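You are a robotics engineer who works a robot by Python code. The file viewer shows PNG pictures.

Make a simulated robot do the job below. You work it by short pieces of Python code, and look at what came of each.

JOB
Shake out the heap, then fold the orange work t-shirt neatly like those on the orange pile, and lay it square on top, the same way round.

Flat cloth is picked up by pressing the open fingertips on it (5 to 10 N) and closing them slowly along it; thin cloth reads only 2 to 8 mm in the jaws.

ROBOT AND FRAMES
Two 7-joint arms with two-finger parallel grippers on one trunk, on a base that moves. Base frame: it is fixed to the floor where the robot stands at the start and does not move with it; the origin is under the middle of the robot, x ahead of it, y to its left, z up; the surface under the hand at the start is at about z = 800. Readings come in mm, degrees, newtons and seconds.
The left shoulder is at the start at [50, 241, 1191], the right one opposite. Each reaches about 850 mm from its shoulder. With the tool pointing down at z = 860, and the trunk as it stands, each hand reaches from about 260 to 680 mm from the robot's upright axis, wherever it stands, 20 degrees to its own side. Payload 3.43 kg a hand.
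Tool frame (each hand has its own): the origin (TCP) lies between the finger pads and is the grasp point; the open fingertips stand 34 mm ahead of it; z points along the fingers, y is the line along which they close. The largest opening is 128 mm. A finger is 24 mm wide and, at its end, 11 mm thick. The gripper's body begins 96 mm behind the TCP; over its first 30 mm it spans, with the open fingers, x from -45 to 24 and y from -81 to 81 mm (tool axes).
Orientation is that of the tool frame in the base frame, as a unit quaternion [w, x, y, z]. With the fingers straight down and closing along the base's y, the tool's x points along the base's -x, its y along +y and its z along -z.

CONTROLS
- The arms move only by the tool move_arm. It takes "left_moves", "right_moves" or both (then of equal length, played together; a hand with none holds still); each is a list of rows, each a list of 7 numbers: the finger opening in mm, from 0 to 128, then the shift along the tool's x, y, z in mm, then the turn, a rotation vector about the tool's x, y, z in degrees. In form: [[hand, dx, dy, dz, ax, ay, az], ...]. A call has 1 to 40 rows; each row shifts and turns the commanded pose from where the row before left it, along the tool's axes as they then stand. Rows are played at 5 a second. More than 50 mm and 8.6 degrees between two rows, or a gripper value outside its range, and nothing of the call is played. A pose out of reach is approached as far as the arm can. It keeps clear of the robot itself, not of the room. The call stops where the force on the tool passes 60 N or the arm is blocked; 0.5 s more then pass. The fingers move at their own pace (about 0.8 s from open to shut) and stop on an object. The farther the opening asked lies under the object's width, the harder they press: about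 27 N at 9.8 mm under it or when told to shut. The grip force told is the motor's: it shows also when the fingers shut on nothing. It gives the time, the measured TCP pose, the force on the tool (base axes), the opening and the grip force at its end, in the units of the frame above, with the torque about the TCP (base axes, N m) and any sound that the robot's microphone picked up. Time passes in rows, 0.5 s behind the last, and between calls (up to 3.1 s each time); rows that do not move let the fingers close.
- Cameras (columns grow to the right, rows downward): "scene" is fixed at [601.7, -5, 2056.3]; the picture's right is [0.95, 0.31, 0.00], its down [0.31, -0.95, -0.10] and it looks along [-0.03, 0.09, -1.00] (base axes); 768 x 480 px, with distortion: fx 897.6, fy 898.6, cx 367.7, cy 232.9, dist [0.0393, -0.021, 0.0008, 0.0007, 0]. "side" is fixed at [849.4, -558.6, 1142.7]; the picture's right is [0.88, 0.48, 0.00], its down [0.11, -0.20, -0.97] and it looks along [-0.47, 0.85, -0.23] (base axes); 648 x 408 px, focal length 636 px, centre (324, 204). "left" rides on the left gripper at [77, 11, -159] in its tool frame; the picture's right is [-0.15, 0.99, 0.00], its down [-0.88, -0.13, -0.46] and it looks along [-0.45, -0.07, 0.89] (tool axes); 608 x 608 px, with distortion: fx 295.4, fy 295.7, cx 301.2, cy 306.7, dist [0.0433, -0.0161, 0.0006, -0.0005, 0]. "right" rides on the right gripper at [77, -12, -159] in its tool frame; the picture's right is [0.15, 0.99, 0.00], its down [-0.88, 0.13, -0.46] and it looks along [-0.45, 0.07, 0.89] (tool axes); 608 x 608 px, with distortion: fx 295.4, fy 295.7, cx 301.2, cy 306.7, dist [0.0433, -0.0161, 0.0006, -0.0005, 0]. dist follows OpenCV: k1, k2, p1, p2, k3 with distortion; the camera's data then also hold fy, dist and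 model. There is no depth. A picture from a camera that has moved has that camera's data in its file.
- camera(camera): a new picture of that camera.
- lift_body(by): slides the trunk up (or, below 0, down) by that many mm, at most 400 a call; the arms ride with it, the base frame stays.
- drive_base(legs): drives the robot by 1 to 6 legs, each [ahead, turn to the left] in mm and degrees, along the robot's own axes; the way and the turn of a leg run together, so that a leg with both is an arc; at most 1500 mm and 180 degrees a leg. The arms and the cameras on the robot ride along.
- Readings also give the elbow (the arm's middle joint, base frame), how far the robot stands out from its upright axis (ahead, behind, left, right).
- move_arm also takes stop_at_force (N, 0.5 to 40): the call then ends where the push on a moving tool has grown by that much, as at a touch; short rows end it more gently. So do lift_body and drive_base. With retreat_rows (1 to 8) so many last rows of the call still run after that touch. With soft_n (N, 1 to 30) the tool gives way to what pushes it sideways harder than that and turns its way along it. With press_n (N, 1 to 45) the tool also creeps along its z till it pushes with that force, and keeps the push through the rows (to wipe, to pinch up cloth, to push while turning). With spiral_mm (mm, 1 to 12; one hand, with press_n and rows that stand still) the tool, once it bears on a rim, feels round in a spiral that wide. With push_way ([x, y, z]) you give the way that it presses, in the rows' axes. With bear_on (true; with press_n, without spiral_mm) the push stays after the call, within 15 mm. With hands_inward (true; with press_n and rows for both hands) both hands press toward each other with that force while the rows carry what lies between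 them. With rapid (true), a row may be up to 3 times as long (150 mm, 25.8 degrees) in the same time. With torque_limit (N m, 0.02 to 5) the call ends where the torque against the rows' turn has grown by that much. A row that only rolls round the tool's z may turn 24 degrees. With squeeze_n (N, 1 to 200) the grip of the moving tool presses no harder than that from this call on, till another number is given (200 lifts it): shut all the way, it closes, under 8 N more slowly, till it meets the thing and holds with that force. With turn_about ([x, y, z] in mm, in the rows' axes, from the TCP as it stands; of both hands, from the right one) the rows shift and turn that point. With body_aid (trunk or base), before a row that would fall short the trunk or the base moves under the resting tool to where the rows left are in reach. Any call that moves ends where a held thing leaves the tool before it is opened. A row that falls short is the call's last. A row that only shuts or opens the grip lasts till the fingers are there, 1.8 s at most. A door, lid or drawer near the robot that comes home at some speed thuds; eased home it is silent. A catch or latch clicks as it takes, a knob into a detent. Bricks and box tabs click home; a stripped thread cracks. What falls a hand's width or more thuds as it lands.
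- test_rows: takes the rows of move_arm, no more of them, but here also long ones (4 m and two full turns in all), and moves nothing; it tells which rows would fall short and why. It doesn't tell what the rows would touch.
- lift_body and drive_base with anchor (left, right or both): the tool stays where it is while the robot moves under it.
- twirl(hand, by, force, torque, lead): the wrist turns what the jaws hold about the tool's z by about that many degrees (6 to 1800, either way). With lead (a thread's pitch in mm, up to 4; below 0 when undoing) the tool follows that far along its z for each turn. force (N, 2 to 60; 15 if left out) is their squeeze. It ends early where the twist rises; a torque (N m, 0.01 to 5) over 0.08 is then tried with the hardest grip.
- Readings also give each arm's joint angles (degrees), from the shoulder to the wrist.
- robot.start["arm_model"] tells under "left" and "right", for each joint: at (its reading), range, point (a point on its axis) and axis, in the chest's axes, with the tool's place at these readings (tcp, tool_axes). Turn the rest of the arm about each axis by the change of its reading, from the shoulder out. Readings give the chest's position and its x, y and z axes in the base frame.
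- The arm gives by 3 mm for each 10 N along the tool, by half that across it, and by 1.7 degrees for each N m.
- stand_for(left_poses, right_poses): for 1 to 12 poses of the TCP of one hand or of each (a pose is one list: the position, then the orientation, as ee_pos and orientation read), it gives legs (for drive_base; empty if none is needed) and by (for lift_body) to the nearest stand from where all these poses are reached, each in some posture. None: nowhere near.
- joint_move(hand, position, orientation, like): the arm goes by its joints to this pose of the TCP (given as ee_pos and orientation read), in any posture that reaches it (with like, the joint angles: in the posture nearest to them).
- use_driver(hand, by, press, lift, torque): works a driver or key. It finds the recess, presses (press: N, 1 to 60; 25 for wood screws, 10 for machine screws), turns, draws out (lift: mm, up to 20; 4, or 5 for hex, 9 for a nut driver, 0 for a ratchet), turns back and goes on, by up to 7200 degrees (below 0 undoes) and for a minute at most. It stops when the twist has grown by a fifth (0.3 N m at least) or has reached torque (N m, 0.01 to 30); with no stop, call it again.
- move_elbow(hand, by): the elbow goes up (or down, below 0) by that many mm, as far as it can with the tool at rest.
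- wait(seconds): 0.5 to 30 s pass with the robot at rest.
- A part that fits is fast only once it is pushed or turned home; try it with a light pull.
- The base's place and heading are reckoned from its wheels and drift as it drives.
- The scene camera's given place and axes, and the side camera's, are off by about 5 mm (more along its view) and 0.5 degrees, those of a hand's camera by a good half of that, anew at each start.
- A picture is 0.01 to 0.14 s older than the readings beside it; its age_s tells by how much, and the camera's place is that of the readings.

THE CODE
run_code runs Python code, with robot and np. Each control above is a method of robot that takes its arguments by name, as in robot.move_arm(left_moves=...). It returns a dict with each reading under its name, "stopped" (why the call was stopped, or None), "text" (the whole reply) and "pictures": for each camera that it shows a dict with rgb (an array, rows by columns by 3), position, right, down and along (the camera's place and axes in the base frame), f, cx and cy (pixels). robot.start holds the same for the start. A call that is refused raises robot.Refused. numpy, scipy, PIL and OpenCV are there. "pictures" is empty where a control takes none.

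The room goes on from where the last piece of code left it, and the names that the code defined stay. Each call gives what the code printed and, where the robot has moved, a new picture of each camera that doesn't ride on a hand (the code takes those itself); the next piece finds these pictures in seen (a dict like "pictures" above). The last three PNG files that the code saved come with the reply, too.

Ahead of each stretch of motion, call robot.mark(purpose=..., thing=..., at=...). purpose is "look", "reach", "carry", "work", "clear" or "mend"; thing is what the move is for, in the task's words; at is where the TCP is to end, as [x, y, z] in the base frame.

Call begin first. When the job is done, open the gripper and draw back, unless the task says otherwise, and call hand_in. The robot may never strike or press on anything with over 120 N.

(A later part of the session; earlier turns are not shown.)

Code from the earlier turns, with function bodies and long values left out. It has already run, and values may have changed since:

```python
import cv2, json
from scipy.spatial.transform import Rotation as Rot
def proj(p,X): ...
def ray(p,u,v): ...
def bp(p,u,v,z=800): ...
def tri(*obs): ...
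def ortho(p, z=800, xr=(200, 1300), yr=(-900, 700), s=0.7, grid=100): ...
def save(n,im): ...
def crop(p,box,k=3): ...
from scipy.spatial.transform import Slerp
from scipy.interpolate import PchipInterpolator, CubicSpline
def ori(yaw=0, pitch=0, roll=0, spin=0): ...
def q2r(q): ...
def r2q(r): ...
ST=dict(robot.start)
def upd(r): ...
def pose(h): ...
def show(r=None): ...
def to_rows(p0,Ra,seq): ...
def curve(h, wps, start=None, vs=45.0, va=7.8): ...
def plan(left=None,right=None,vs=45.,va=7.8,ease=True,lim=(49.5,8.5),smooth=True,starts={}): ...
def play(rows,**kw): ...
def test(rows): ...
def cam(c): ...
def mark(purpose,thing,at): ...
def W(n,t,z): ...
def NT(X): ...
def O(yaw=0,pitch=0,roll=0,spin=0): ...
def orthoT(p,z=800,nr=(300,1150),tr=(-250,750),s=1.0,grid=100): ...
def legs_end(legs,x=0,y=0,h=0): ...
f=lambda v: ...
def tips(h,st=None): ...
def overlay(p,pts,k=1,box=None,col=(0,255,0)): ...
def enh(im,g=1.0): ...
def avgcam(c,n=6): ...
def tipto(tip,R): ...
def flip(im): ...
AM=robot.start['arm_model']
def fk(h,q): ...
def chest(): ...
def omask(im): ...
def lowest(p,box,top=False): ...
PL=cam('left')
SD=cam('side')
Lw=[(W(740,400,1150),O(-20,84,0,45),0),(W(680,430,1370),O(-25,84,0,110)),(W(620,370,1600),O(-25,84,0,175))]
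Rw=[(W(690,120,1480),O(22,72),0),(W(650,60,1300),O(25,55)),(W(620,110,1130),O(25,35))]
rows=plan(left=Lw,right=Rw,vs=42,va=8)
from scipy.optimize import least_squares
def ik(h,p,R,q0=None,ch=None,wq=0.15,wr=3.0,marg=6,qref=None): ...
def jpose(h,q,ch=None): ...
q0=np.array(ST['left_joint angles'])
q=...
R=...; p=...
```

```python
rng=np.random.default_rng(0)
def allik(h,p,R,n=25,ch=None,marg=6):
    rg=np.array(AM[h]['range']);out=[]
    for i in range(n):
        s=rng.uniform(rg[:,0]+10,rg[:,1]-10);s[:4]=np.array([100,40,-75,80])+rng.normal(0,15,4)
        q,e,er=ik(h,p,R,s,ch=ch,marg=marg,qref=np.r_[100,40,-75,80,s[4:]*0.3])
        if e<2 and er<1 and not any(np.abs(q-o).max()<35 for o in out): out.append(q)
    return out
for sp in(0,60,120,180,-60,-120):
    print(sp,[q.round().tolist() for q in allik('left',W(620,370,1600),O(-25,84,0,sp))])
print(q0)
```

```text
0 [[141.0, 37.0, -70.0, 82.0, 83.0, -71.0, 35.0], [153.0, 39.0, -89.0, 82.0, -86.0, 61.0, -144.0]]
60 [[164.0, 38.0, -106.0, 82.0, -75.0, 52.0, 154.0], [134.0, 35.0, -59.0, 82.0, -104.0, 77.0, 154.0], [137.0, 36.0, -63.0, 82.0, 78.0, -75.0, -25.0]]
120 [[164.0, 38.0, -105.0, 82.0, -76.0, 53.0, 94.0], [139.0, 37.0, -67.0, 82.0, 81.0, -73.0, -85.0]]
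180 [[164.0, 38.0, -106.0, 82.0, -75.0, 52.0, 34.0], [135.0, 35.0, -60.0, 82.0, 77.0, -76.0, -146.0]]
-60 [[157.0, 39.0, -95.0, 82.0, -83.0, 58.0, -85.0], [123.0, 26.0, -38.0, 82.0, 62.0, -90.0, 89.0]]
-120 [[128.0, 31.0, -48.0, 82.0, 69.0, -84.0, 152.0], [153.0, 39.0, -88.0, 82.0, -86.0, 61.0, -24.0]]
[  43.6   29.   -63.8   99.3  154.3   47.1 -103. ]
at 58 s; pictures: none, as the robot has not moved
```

```python
def jw(h,qs,g,n=6):
    q0=np.array(ST[h+'_joint angles']);Q=np.array([q0]+[np.array(q,float) for q in qs])
    f=PchipInterpolator(np.linspace(0,1,len(Q)),Q) if len(Q)>2 else (lambda s:Q[0]+(Q[1]-Q[0])*s)
    return [jpose(h,f(s))+(g,) for s in np.linspace(0,1,n+1)[1:]]
qe,_,_=ik('left',W(620,370,1600),O(-25,84,0,178),[135,35,-60,82,77,-76,-146])
qm=(q0+qe)/2+np.array([0,18,0,12,0,0,0])
Lw=jw('left',[qm,qe],0,8)
Rk=[(W(690,120,1480),O(22,72),0),(W(650,50,1300),O(25,55)),(W(620,100,1130),O(25,35))]
def resample(h,wps,n):
    ps,Rs,gs,c=curve(h,wps);k=np.r_[0,np.cumsum(c)]/c.sum();s=np.linspace(0,1,n+1)[1:];k[-1]=1
    pp=PchipInterpolator(k,np.array(ps))(s);RR=Slerp(k,Rot.concatenate(Rs))(s)
    return [(pp[i],RR[i],gs[np.searchsorted(k,s[i]-1e-9)]) for i in range(n)]
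Rw=resample('right',Rk,8)
for (p,R,g),(p2,_,_) in zip(Lw,Rw): print(NT(p).round(),NT(R.apply([0,0,1])).round(2),NT(R.apply([-1,0,0])).round(2),NT(p2).round(),np.linalg.norm(p-p2).round())
rows=plan(left=Lw,right=Rw,vs=42,va=8);r=test(rows)
```

```text
[ 799.  316. 1132.] [ 0.88 -0.42  0.21] [-0.33 -0.25  0.91] [ 698.  165. 1536.] 443.0
[ 775.  316. 1251.] [ 0.72 -0.6   0.36] [-0.66 -0.44  0.61] [ 691.  125. 1488.] 316.0
[ 733.  307. 1333.] [ 0.56 -0.75  0.35] [-0.83 -0.53  0.18] [ 680.   94. 1433.] 242.0
[ 689.  294. 1386.] [ 0.47 -0.86  0.22] [-0.82 -0.51 -0.26] [ 666.   66. 1374.] 229.0
[ 663.  293. 1426.] [ 0.49 -0.87  0.06] [-0.66 -0.42 -0.62] [ 652.   51. 1313.] 268.0
[ 657.  313. 1474.] [ 0.62 -0.79 -0.05] [-0.44 -0.29 -0.85] [ 642.   53. 1253.] 342.0
[ 649.  344. 1534.] [ 0.77 -0.63 -0.1 ] [-0.24 -0.14 -0.96] [ 630.   70. 1192.] 439.0
[ 620.  370. 1600.] [ 0.9  -0.42 -0.1 ] [-0.11  0.01 -0.99] [ 620.  100. 1130.] 542.0
26 rows: every row is in reach
at 58 s; pictures: scene, side
```

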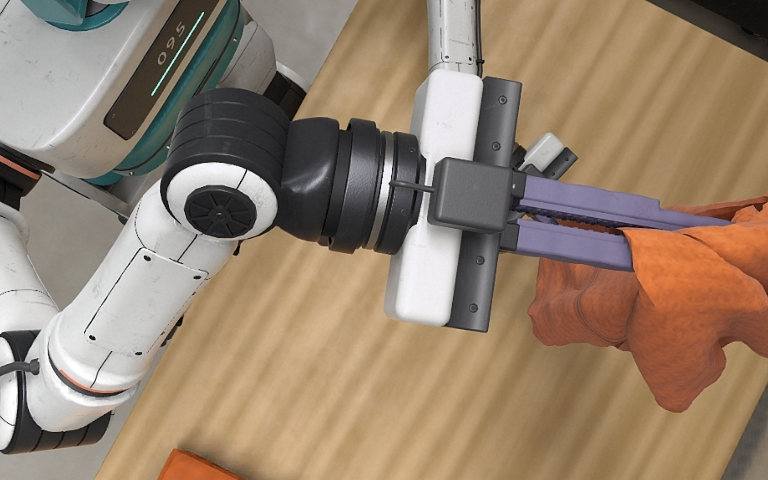

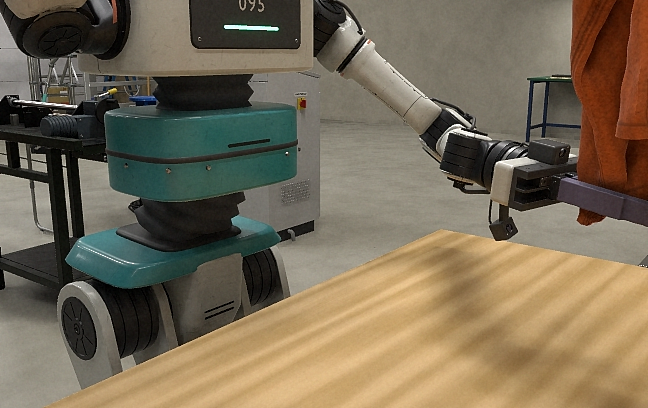

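```python
mark('work','shake out the t-shirt',Lw[-1][0])
r=play(rows)
PL=cam('left');PR=cam('right');save('a.png',np.hstack([PL['rgb'],flip(PR['rgb'])]))
```

```text
t 63.4 stopped None base [177.4, 224.6, -12.0] trunk [-361.0, 40.0]
  left [673.2, 260.2, 1598.9] z [ 0.82 -0.56 -0.1 ] y [-0.56 -0.83  0.04] F [-0.3, -2.1, -0.3] w 4.5 gf 27.5 J [147.4, 39.2, -80.1, 83.5, 88.1, -65.6, -141.2] el [442.0, 597.0, 1404.0]
  right [628.0, -8.8, 1130.3] z [ 0.55  0.15 -0.82] y [-0.27  0.96 -0.  ] F [0.0, 0.0, 1.3] w 5.7 gf 19.0 J [96.7, 48.0, -71.1, 117.6, -98.8, 83.3, -137.1] el [343.0, -282.0, 1222.0]
at 63 s; pictures: scene, side, a.png
```

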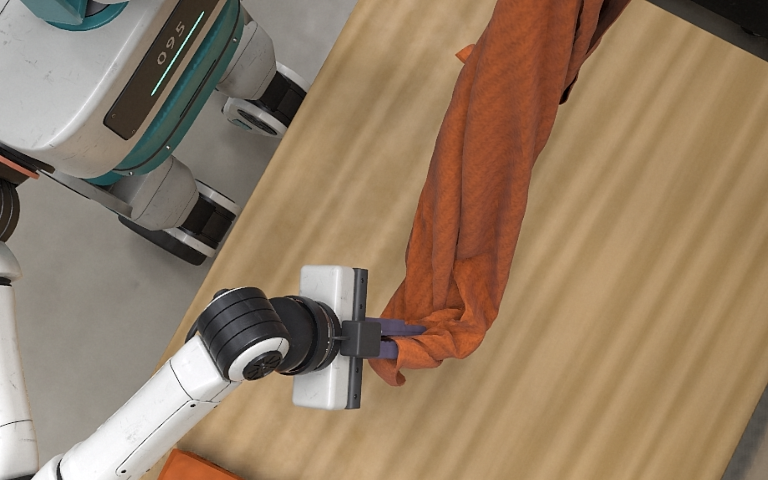

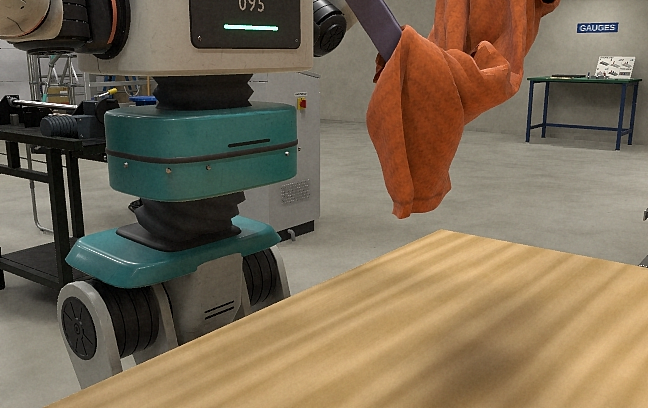

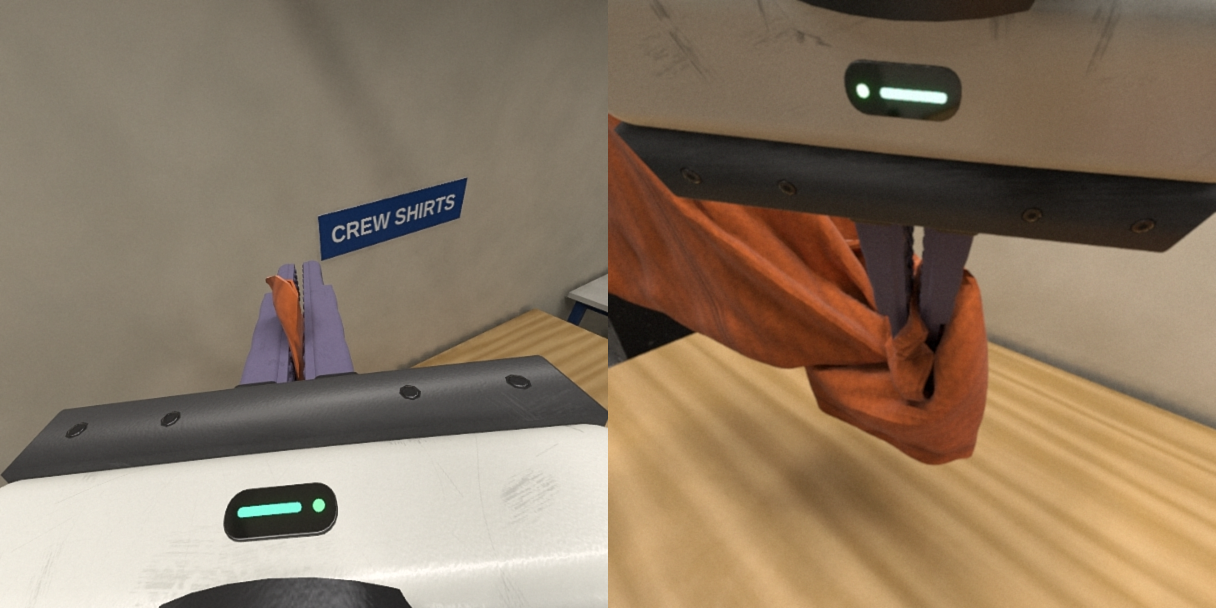

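```python
show()
p,R=pose('right')
tg=W(480,-30,1190)
rows=plan(right=[(p-R.apply([0,0,25]),R,70),(tg,O(45,65),70)],vs=40)
rows['right_moves']=[[70,0,0,0,0,0,0]]+rows['right_moves']
r=test(rows)
if 'every row' in r['text']:
    mark('clear','the orange work t-shirt',tg)
    r=play(rows)
    PR=cam('right');save('a.png',flip(crop(PR,(0,0,608,420),2)))
```

```text
t 63.4 stopped None base [177.4, 224.6, -12.0] trunk [-361.0, 40.0]
  left [673.2, 260.2, 1598.9] z [ 0.82 -0.56 -0.1 ] y [-0.56 -0.83  0.04] F [-0.3, -2.1, -0.3] w 4.5 gf 27.5 J [147.4, 39.2, -80.1, 83.5, 88.1, -65.6, -141.2] el [442.0, 597.0, 1404.0]
  right [628.0, -8.8, 1130.3] z [ 0.55  0.15 -0.82] y [-0.27  0.96 -0.  ] F [0.0, 0.0, 1.3] w 5.7 gf 19.0 J [96.7, 48.0, -71.1, 117.6, -98.8, 83.3, -137.1] el [343.0, -282.0, 1222.0]
8 rows: right hand would fall short: row 8 (row 8: joint 6, 7 at its end (1 is at the shoulder); short by 20.0 mm and 3.0 degrees; another posture of the arm reaches the last pose; with body_aid the robot looks for a place from which the rows are in reach)
at 65 s; pictures: scene, side
```

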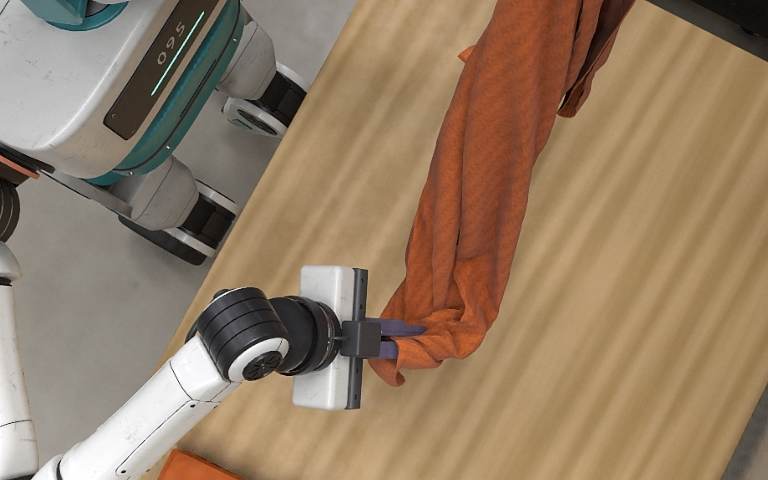

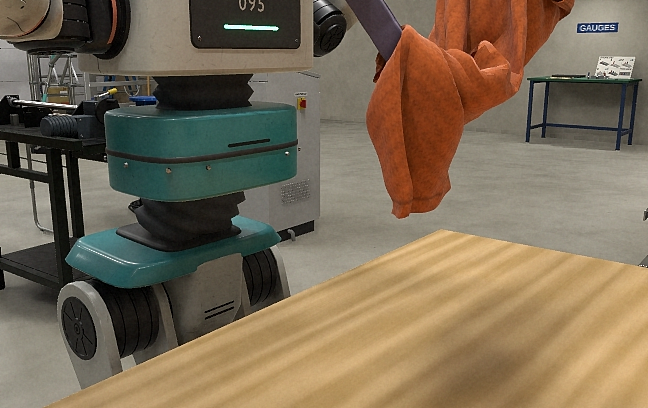

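```python
p,R=pose('right')
tg=W(560,-10,1170)
for o in [(60,65,0,45),(55,60,0,50),(45,55,0,30)]:
    rows=plan(right=[(p-R.apply([0,0,40]),R,70),(tg,O(*o),70)],vs=40)
    rows['right_moves']=[[70,0,0,0,0,0,0]]+rows['right_moves']
    r=test(rows)
    if 'every row' in r['text']:
        mark('clear','the orange work t-shirt',tg)
        r=play(rows)
        PR=cam('right');save('a.png',flip(crop(PR,(0,0,608,420),2)));break
```

```text
9 rows: every row is in reach
t 69.2 stopped None base [177.4, 224.6, -12.0] trunk [-361.0, 40.0]
  left [673.6, 260.1, 1598.7] z [ 0.82 -0.57 -0.1 ] y [-0.57 -0.82  0.04] F [0.0, -2.0, -0.1] w 4.5 gf 27.1 J [147.3, 39.1, -80.0, 83.0, 88.4, -65.8, -141.8] el [443.0, 597.0, 1405.0]
  right [550.0, -106.5, 1169.9] z [ 0.59  0.69 -0.42] y [-0.35  0.69  0.64] F [-0.2, 2.0, 0.3] w 70.1 gf 0.1 J [23.6, 63.4, 9.6, 117.4, -66.9, 73.4, -161.5] el [187.0, -311.0, 1073.0]
at 69 s; pictures: scene, side, a.png
```

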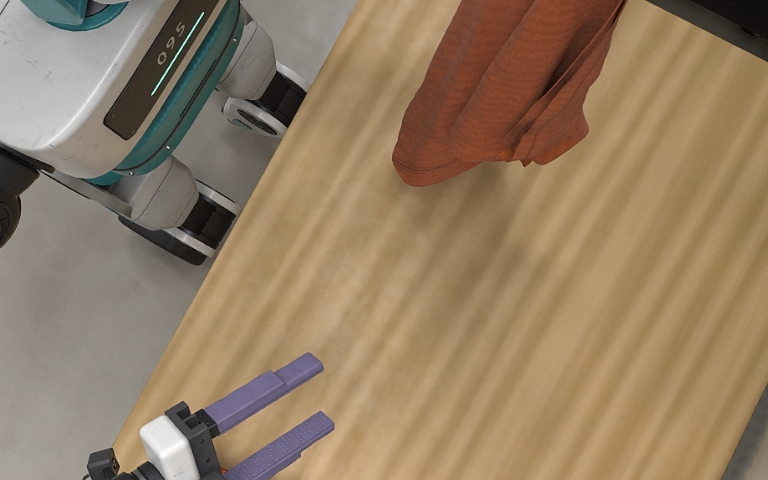

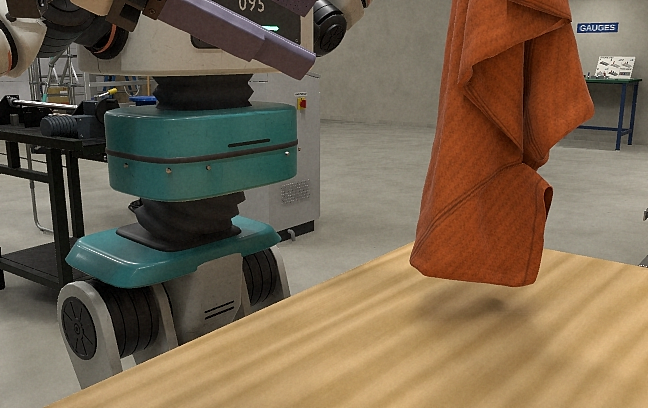

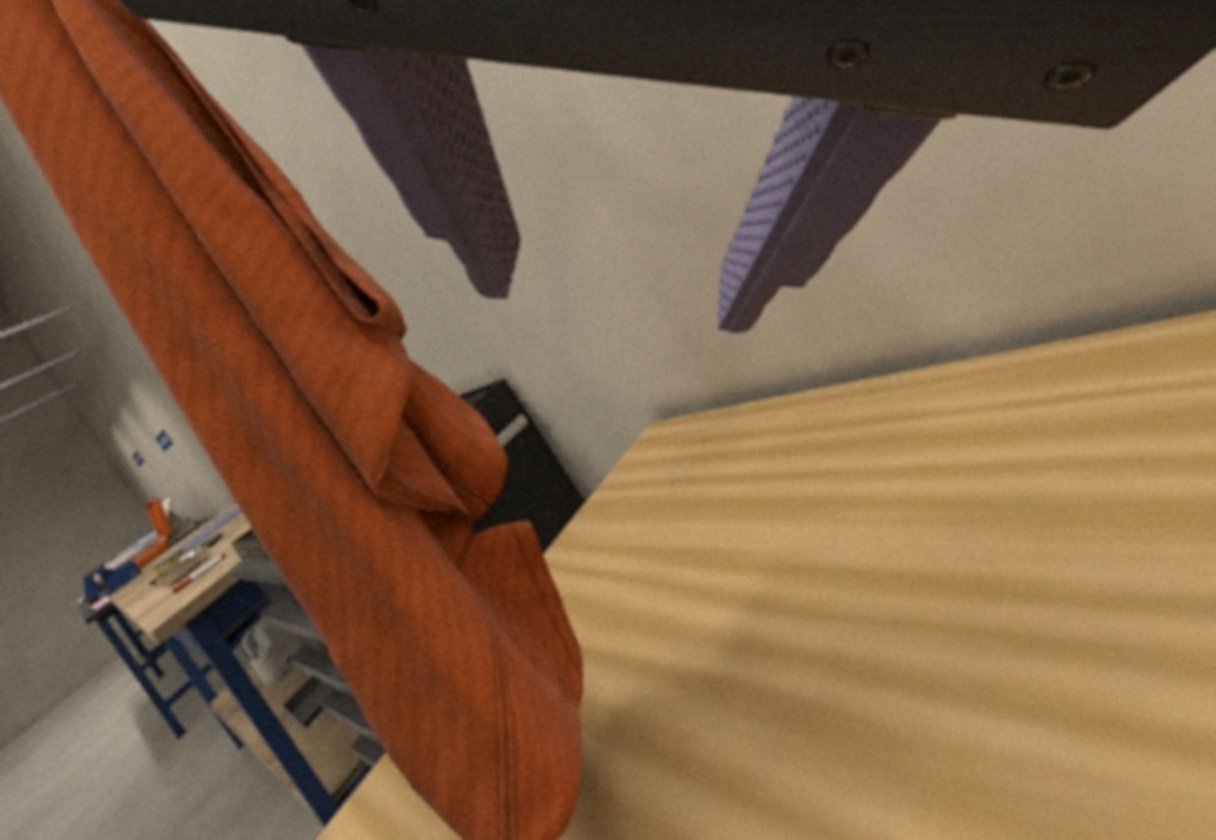

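```python
def upright(p,center,f=700,size=(700,900)):
    # re-project a picture into an upright virtual camera looking at center
    a=np.asarray(center,float)-p['position'];a/=np.linalg.norm(a);r=np.cross(a,[0,0,1.]);r/=np.linalg.norm(r);d=np.cross(a,r)
    Wd,H=size;u,v=np.meshgrid(np.arange(Wd)-Wd/2,np.arange(H)-H/2)
    X=p['position']+(a+u[...,None]/f*r+v[...,None]/f*d)*1000
    uv=np.nan_to_num(proj(p,X),nan=-10).astype(np.float32)
    return dict(rgb=cv2.remap(p['rgb'],uv[...,0],uv[...,1],cv2.INTER_CUBIC),position=p['position'],right=r,down=d,along=a,f=f,cx=Wd/2,cy=H/2)
PR=avgcam('right',4);SD=avgcam('side',4);SC=avgcam('scene',4)
U=upright(PR,W(630,380,1120),800,(600,1000))
save('a.png',enh(U['rgb']));save('b.png',enh(crop(SD,(390,0,630,310),3.5)));save('c.png',enh(crop(SC,(370,0,650,210),4)))
```

```text
at 73 s; pictures: a.png, b.png, c.png
```

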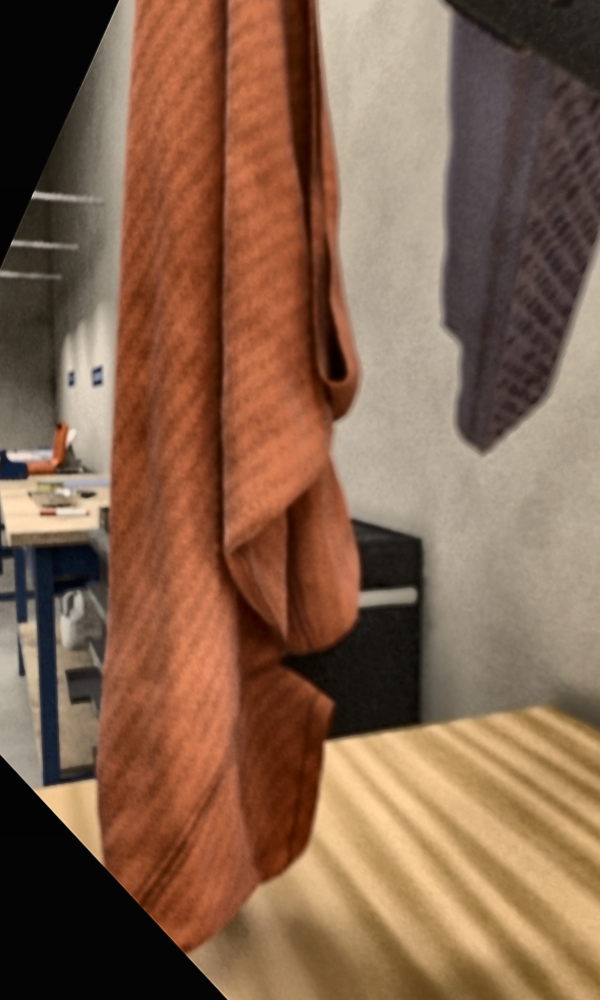

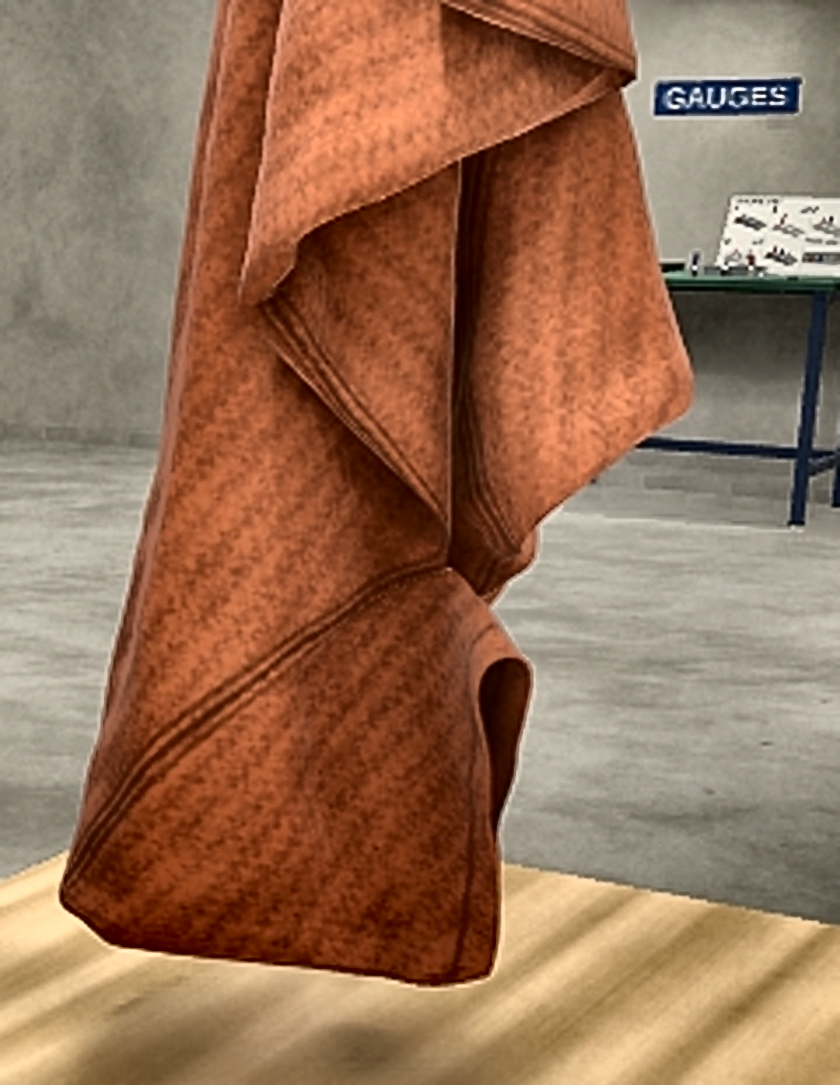

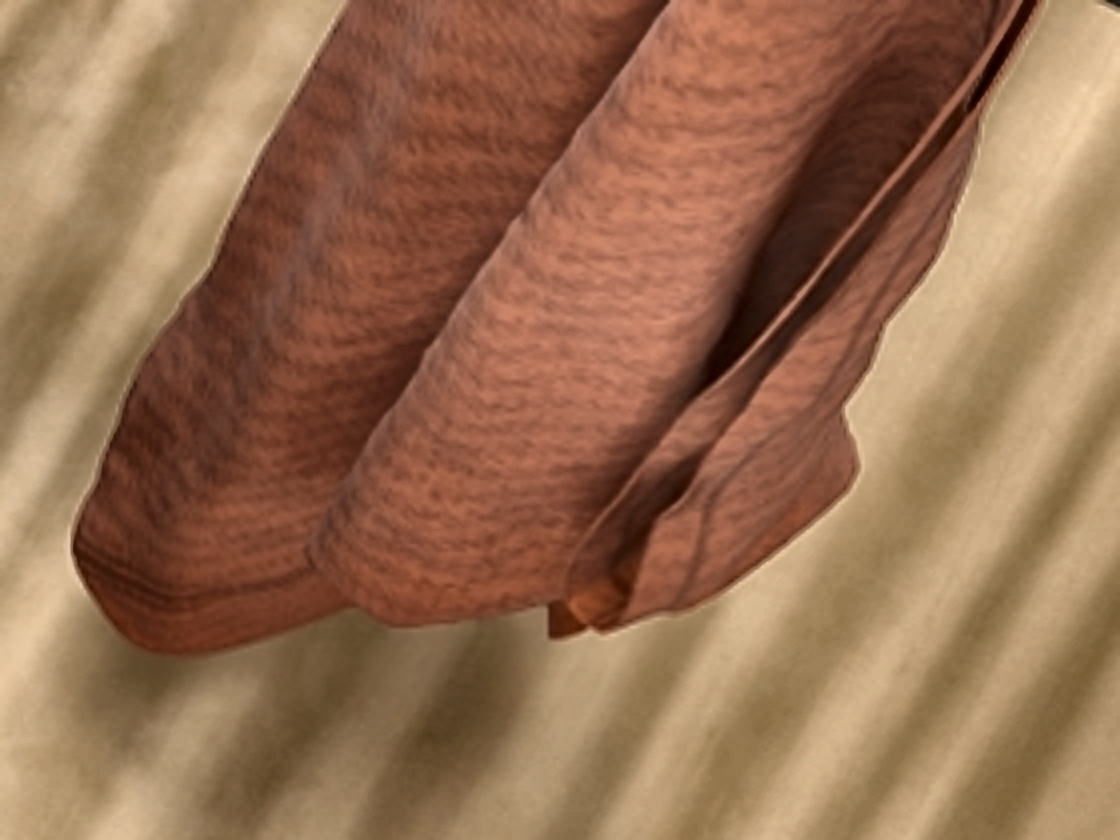

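```python
B,e=tri((SC,370+592/4,622/4),(U,337,386));print('B',NT(B),e,proj(SD,B))
X,e=tri((SD,390+632/3.5,78/3.5),(U,345,415));print('bend',NT(X),e,proj(SC,X))
X,e=tri((SD,390+245/3.5,295/3.5),(U,228,553));print('fold',NT(X),e,proj(SC,X))
X,e=tri((SD,390+62/3.5,895/3.5),(SC,370+75/4,548/4));print('shoulder',NT(X),e)
X,e=tri((SD,390+447/3.5,568/3.5),(U,280,662));print('armpit',NT(X),e)
X,e=tri((SD,390+527/3.5,660/3.5),(U,333,708));print('cuff low',NT(X),e)
U2=upright(PR,B,2000,(800,1000))
save('a.png',enh(U2['rgb']));save('c.png',enh(crop(SC,(480,0,640,180),6)));save('b.png',enh(crop(SD,(450,0,600,100),7)))
```

```text
B [ 638.58308205  310.42476041 1195.61232139] [np.float64(10.51495503521845), np.float64(10.514955035218474)] [519.38373513   3.19534704]
bend [ 669.49390527  392.99916593 1177.77908378] [np.float64(0.7201283533978375), np.float64(0.7201283533975668)] [574.06805914  92.37339666]
fold [ 562.83346867  324.40352037 1099.97742633] [np.float64(3.8642649475341293), np.float64(3.8642649475345374)] [440.64542266 120.19364492]
shoulder [501.29943305 324.24128311 868.65008704] [np.float64(3.695746289817335), np.float64(3.6957462898173707)]
armpit [ 618.39169812  389.59176497 1003.2306692 ] [np.float64(0.02192976444485038), np.float64(0.02192976444503139)]
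cuff low [654.47343465 376.63246468 972.31142508] [np.float64(3.174438606672791), np.float64(3.1744386066729953)]
at 73 s; pictures: a.png, c.png, b.png
```

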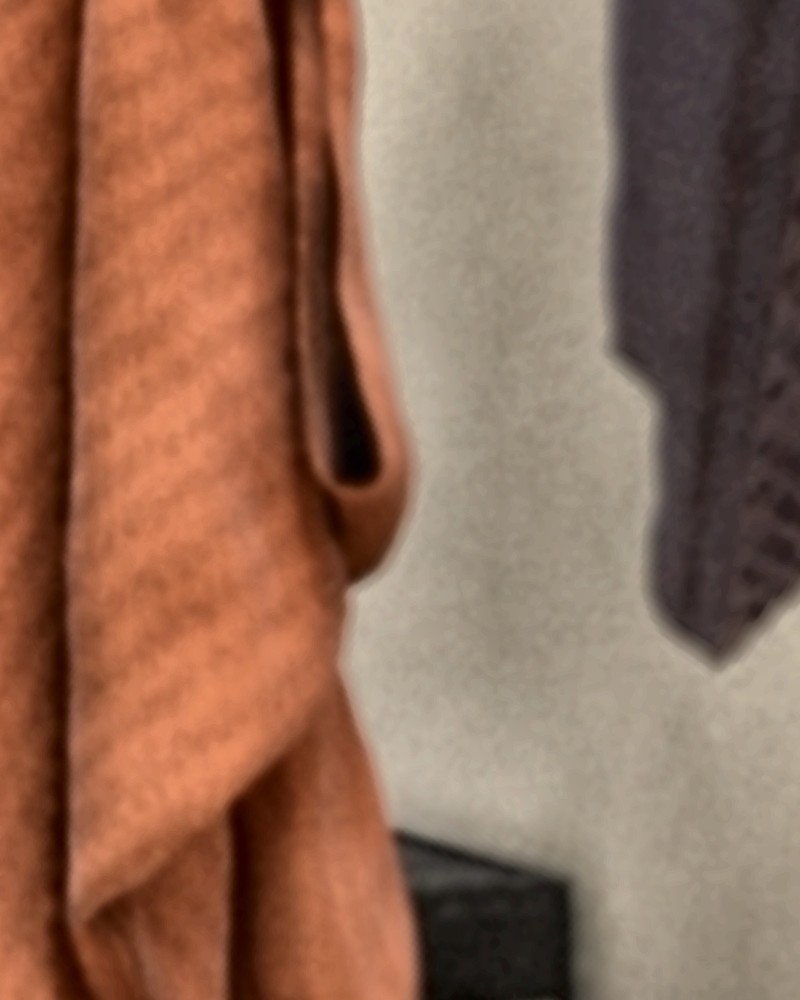

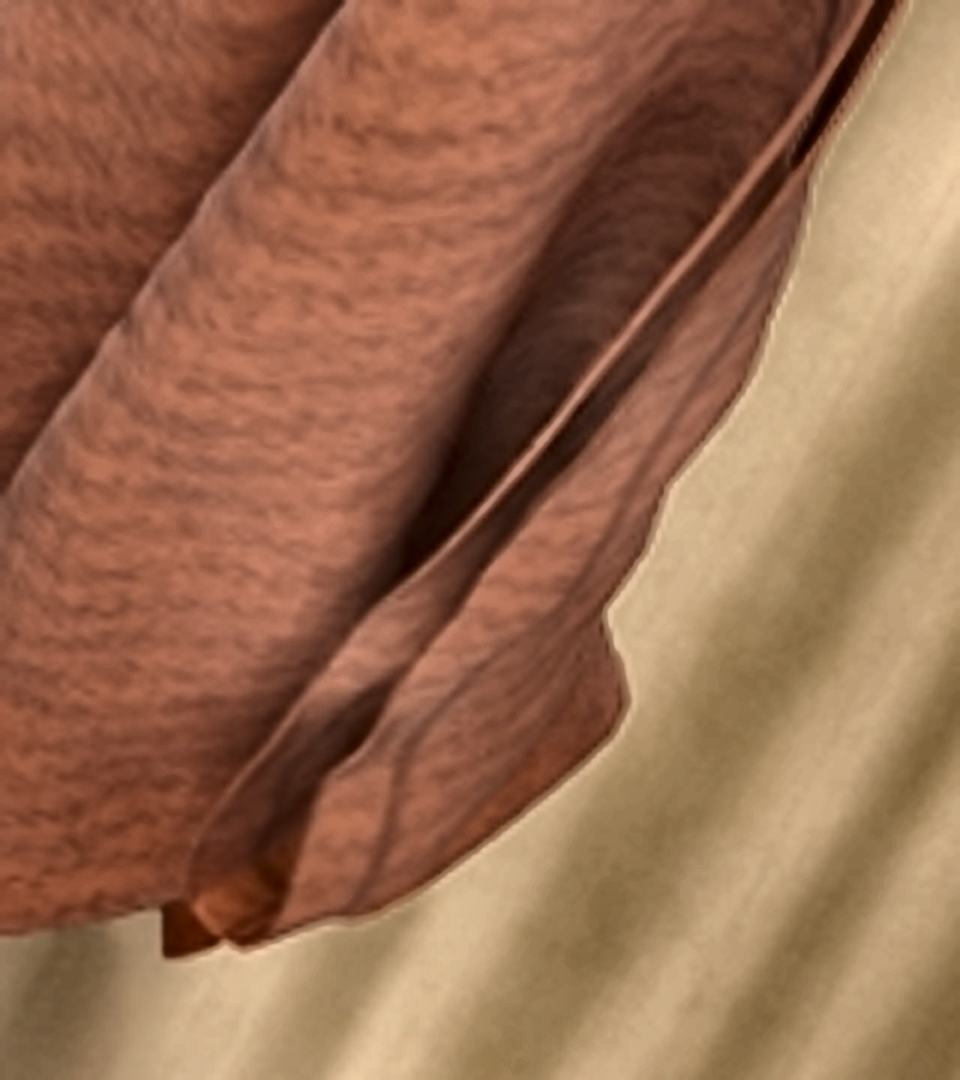

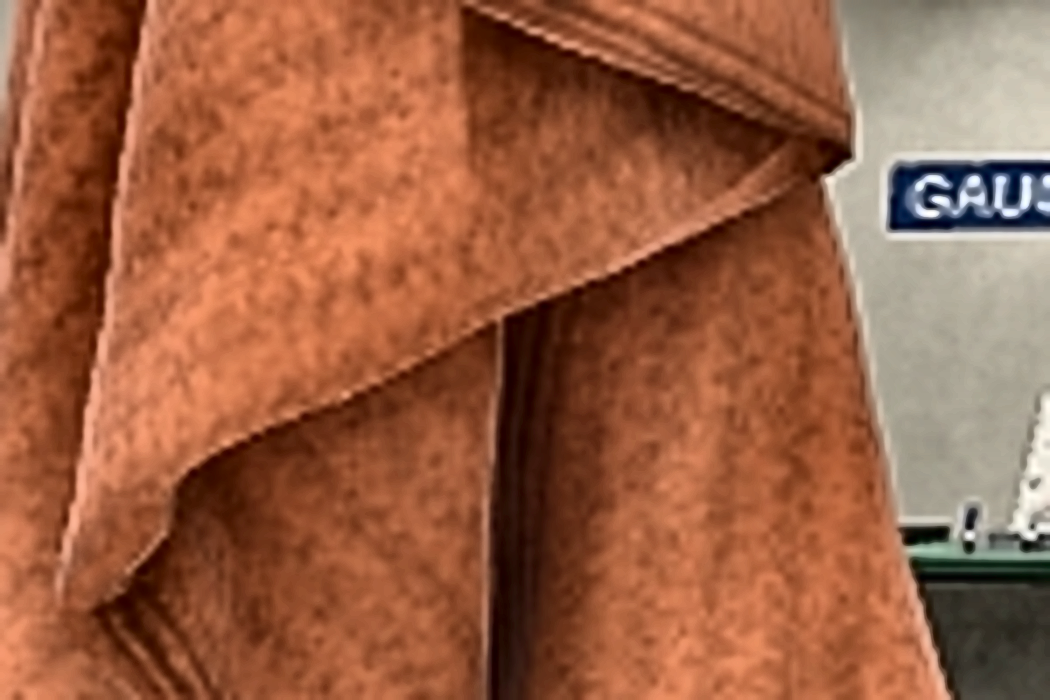

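```python
B,e=tri((U,337,386),(SD,511,-3));print(NT(B),e)
B=W(643,312,1196)
R=O(65,82,0,180);pre=B-R.apply([0,0,110])+[0,0,20]
print([q.round().tolist() for q in allik('right',pre,R)],ST['right_joint angles'])
rows=plan(right=[(W(575,90,1200),O(60,72,0,110),44),(pre,R,44)]);r=test(rows)
```

```text
[ 627.80772631  311.38020083 1199.32444916] [np.float64(3.4379415076840045), np.float64(3.4379415076835604)]
[[119.0, 57.0, -108.0, 122.0, 150.0, -7.0, 136.0], [114.0, 58.0, -103.0, 122.0, -46.0, 9.0, -29.0], [145.0, 45.0, -141.0, 122.0, -105.0, -19.0, 41.0], [44.0, -2.0, 0.0, 122.0, 64.0, -93.0, 166.0], [124.0, 56.0, -114.0, 122.0, -3.0, 6.0, -70.0]] [23.6, 63.4, 9.6, 117.4, -66.9, 73.4, -161.5]
19 rows: every row is in reach
at 74 s; pictures: scene, side
```

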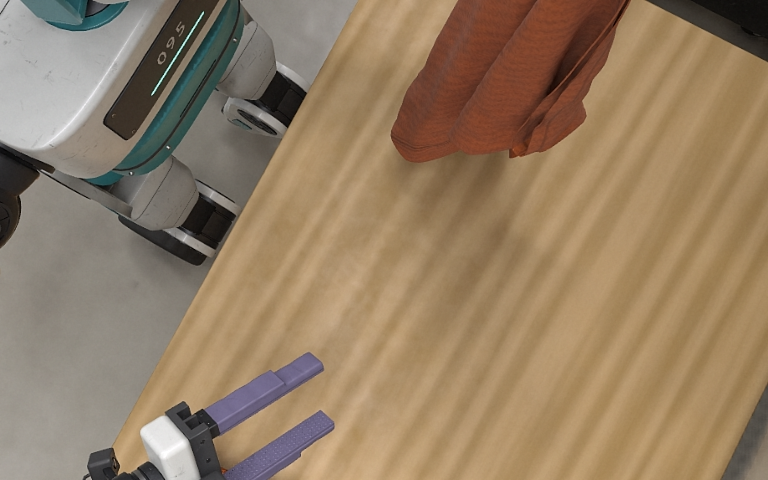

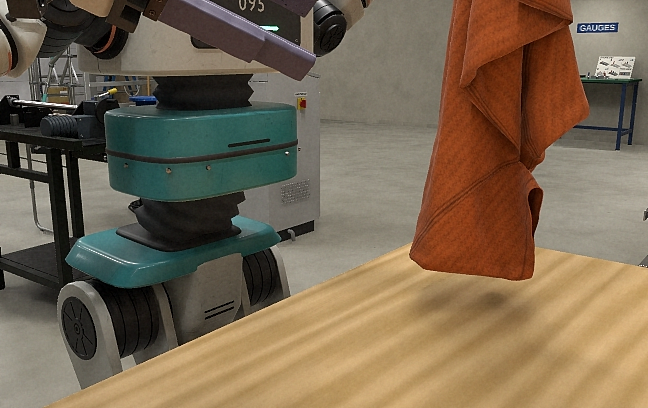

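```python
mark('reach','second hem corner of the t-shirt',pre)
r=play(rows)
PR=cam('right');SC=cam('scene');SD=cam('side')
save('a.png',enh(crop(PR,(150,100,450,400),3)));save('c.png',overlay(SC,tips('right'),4,(400,50,640,280)))
```

```text
t 78.3 stopped None base [177.4, 224.6, -12.0] trunk [-361.0, 40.0]
  left [673.3, 259.8, 1598.9] z [ 0.82 -0.57 -0.1 ] y [-0.57 -0.82  0.04] F [-0.5, -2.3, -0.3] w 4.5 gf 26.8 J [147.3, 39.0, -80.0, 83.0, 88.5, -65.8, -141.8] el [442.0, 597.0, 1405.0]
  right [624.3, 107.6, 1231.0] z [ 0.56  0.82 -0.14] y [ 0.82 -0.57 -0.  ] F [-1.7, -1.2, 0.8] w 44.1 gf 0.0 J [58.9, 43.2, -35.9, 121.6, -92.6, 45.9, -1.6] el [336.0, -266.0, 1083.0]
at 78 s; pictures: scene, side, a.png, c.png
```

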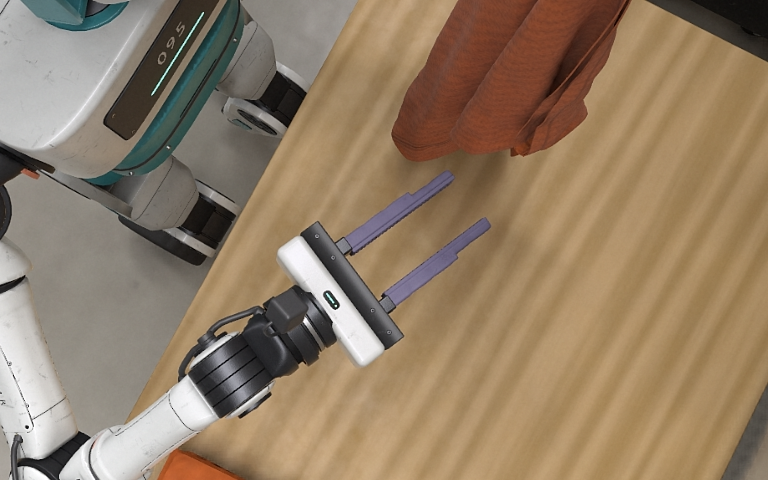

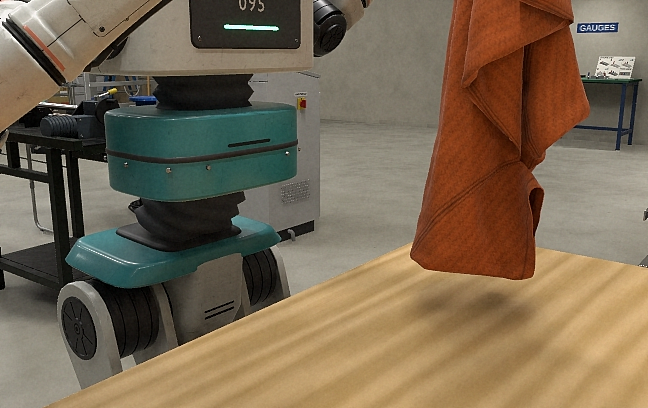

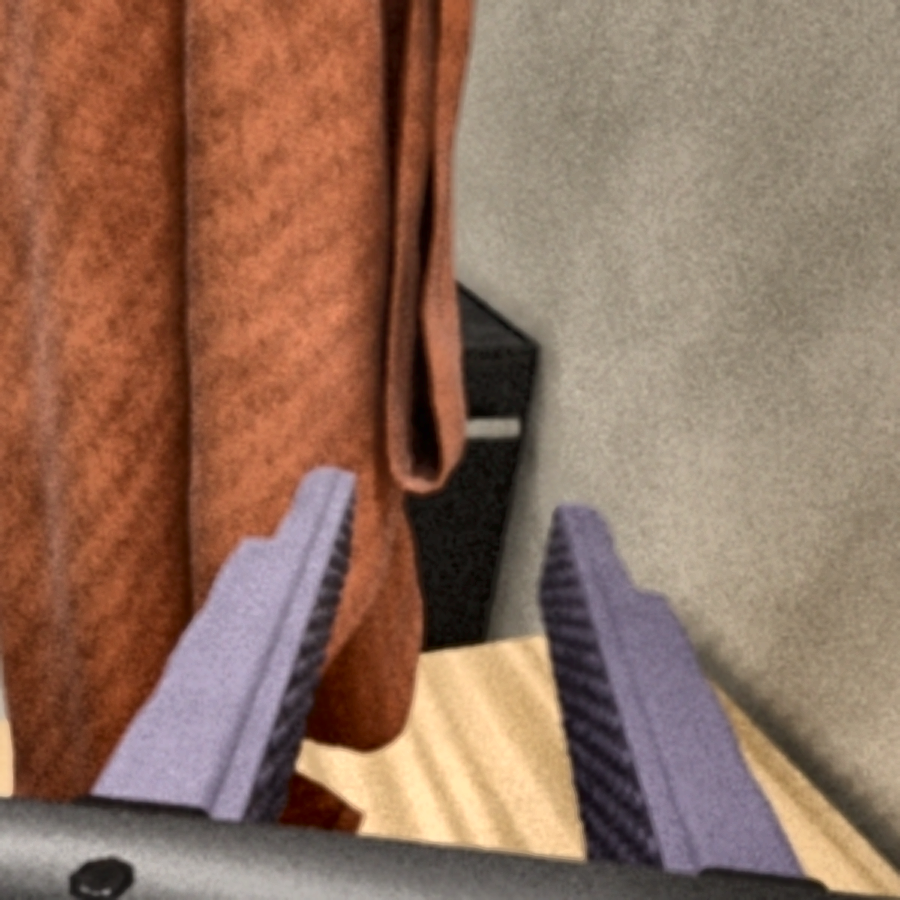

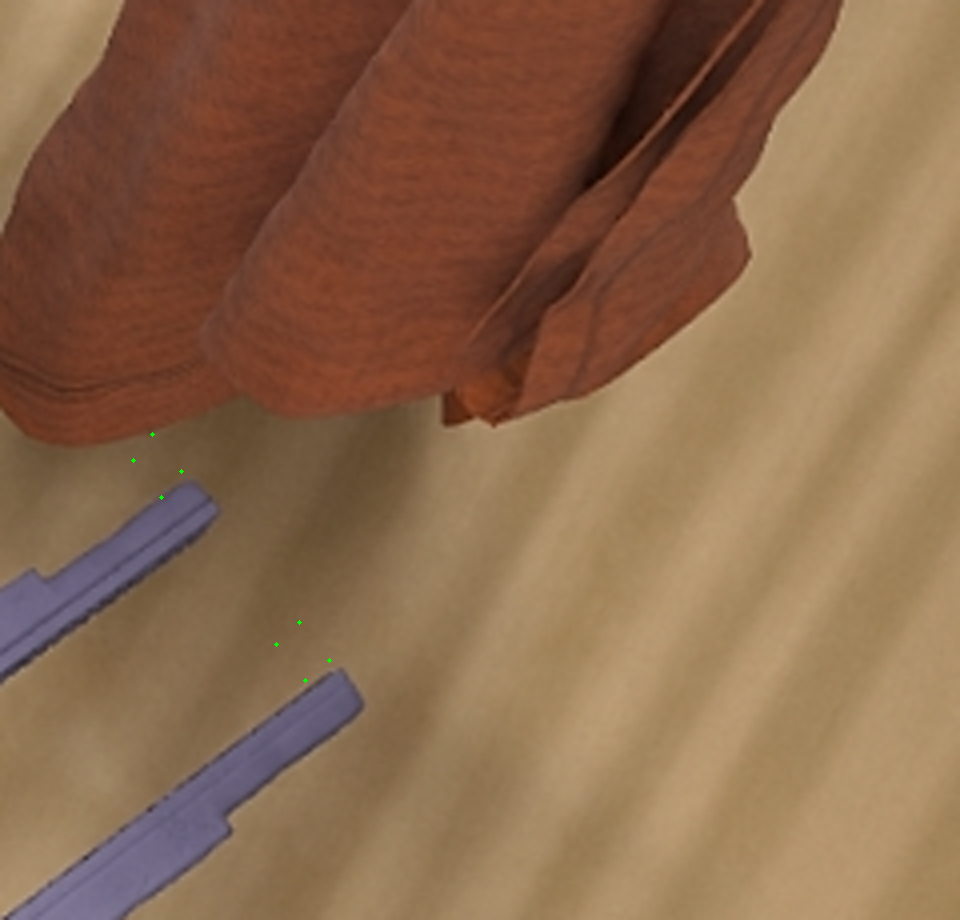

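```python
CAL=[]  # (true point in arm frame, observed scene pixel)
T=tips('right');print(proj(SC,T).round(1))
p,R=pose('right')
CAL.append((p+R.apply([0,-22-5.5,34]),(400+203/4,50+500/4)))
CAL.append((p+R.apply([0,22+5.5,34]),(400+350/4,50+690/4)))
d=np.mean([np.array(uv)-proj(SC,X) for X,uv in CAL],0);print(d,[np.array(uv)-proj(SC,X) for X,uv in CAL])
PR=cam('right');SC=cam('scene')
save('a.png',np.hstack([enh(crop(PR,(240,180,360,320),6)),crop(SC,(480,60,620,200),6)]))
B,e=tri((SC,521.25-d[0],152.5-d[1]),(PR,290,263.3));print(NT(B),e,R.inv().apply(B-p))
B2,e=tri((SC,400+750/4-d[0],50+255/4-d[1]),(SD,572,22));print(NT(B2),e,R.inv().apply(B2-p))
```

```text
[[439.9 173.8]
 [445.  167.4]
 [437.7 158.1]
 [432.8 164.6]
 [468.6 210.5]
 [474.5 205.2]
 [481.9 214.7]
 [475.8 219.7]]
[12.15220559  9.45928801] [array([11.9068624 ,  8.94906396]), array([12.39754879,  9.96951207])]
[ 633.3809766   312.65527647 1199.95448124] [np.float64(1.5832598212416658), np.float64(1.5832598212417177)] [-15.73530514  -7.88513422 109.15477634]
[ 675.30512206  382.82436116 1177.04272653] [np.float64(0.8333565162755786), np.float64(0.833356516275504)] [-26.85600458   1.08654414 192.83345913]
at 78 s; pictures: a.png
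```

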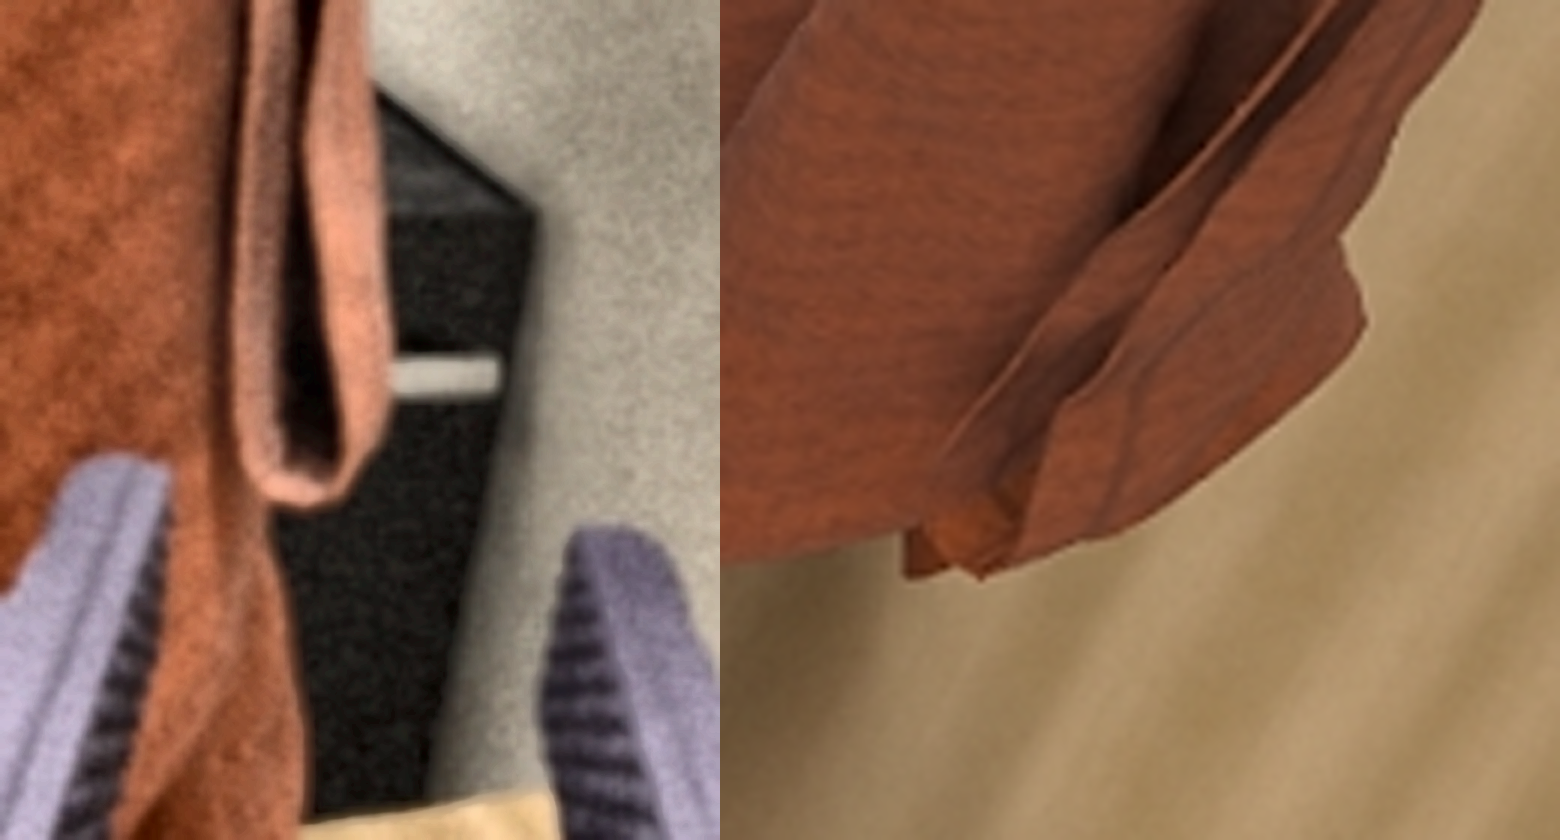

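```python
p,R=pose('right');tg=p+R.apply([4,-6,126])
mark('reach','second hem corner of the t-shirt',tg)
r=play(plan(right=[(tg,R,40)],vs=35))
PR=cam('right');SC=cam('scene')
r=play({'right_moves':[[0,0,0,0,0,0,0]]},squeeze_n=30)
PR2=cam('right')
save('a.png',np.hstack([enh(crop(x,(200,150,400,380),3)) for x in (PR,PR2)]+[crop(SC,(440,20,640,250),3)]))
```

```text
t 79.8 stopped None base [177.4, 224.6, -12.0] trunk [-361.0, 40.0]
  left [673.3, 259.9, 1598.9] z [ 0.82 -0.57 -0.1 ] y [-0.57 -0.82  0.04] F [-0.9, -2.0, 0.0] w 4.5 gf 27.2 J [147.3, 39.0, -80.0, 83.0, 88.5, -65.8, -141.8] el [442.0, 597.0, 1405.0]
  right [691.5, 214.3, 1217.5] z [ 0.57  0.81 -0.14] y [ 0.82 -0.57 -0.  ] F [-3.1, -1.3, 1.6] w 40.0 gf 0.0 J [66.0, 22.7, -48.8, 107.9, -112.3, 43.6, 6.4] el [418.0, -183.0, 1083.0]
t 80.8 stopped None base [177.4, 224.6, -12.0] trunk [-361.0, 40.0]
  left [673.5, 260.1, 1598.8] z [ 0.82 -0.57 -0.1 ] y [-0.57 -0.82  0.04] F [-1.0, -2.0, 0.1] w 4.5 gf 26.8 J [147.3, 39.0, -80.0, 83.0, 88.5, -65.8, -141.8] el [442.0, 597.0, 1405.0]
  right [691.1, 214.8, 1217.4] z [ 0.57  0.81 -0.14] y [ 0.82 -0.57 -0.  ] F [-2.1, -1.5, 1.9] w 2.7 gf 27.2 J [65.9, 22.7, -48.9, 108.0, -112.5, 43.6, 6.5] el [418.0, -183.0, 1083.0]
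at 81 s; pictures: scene, side, a.png
```

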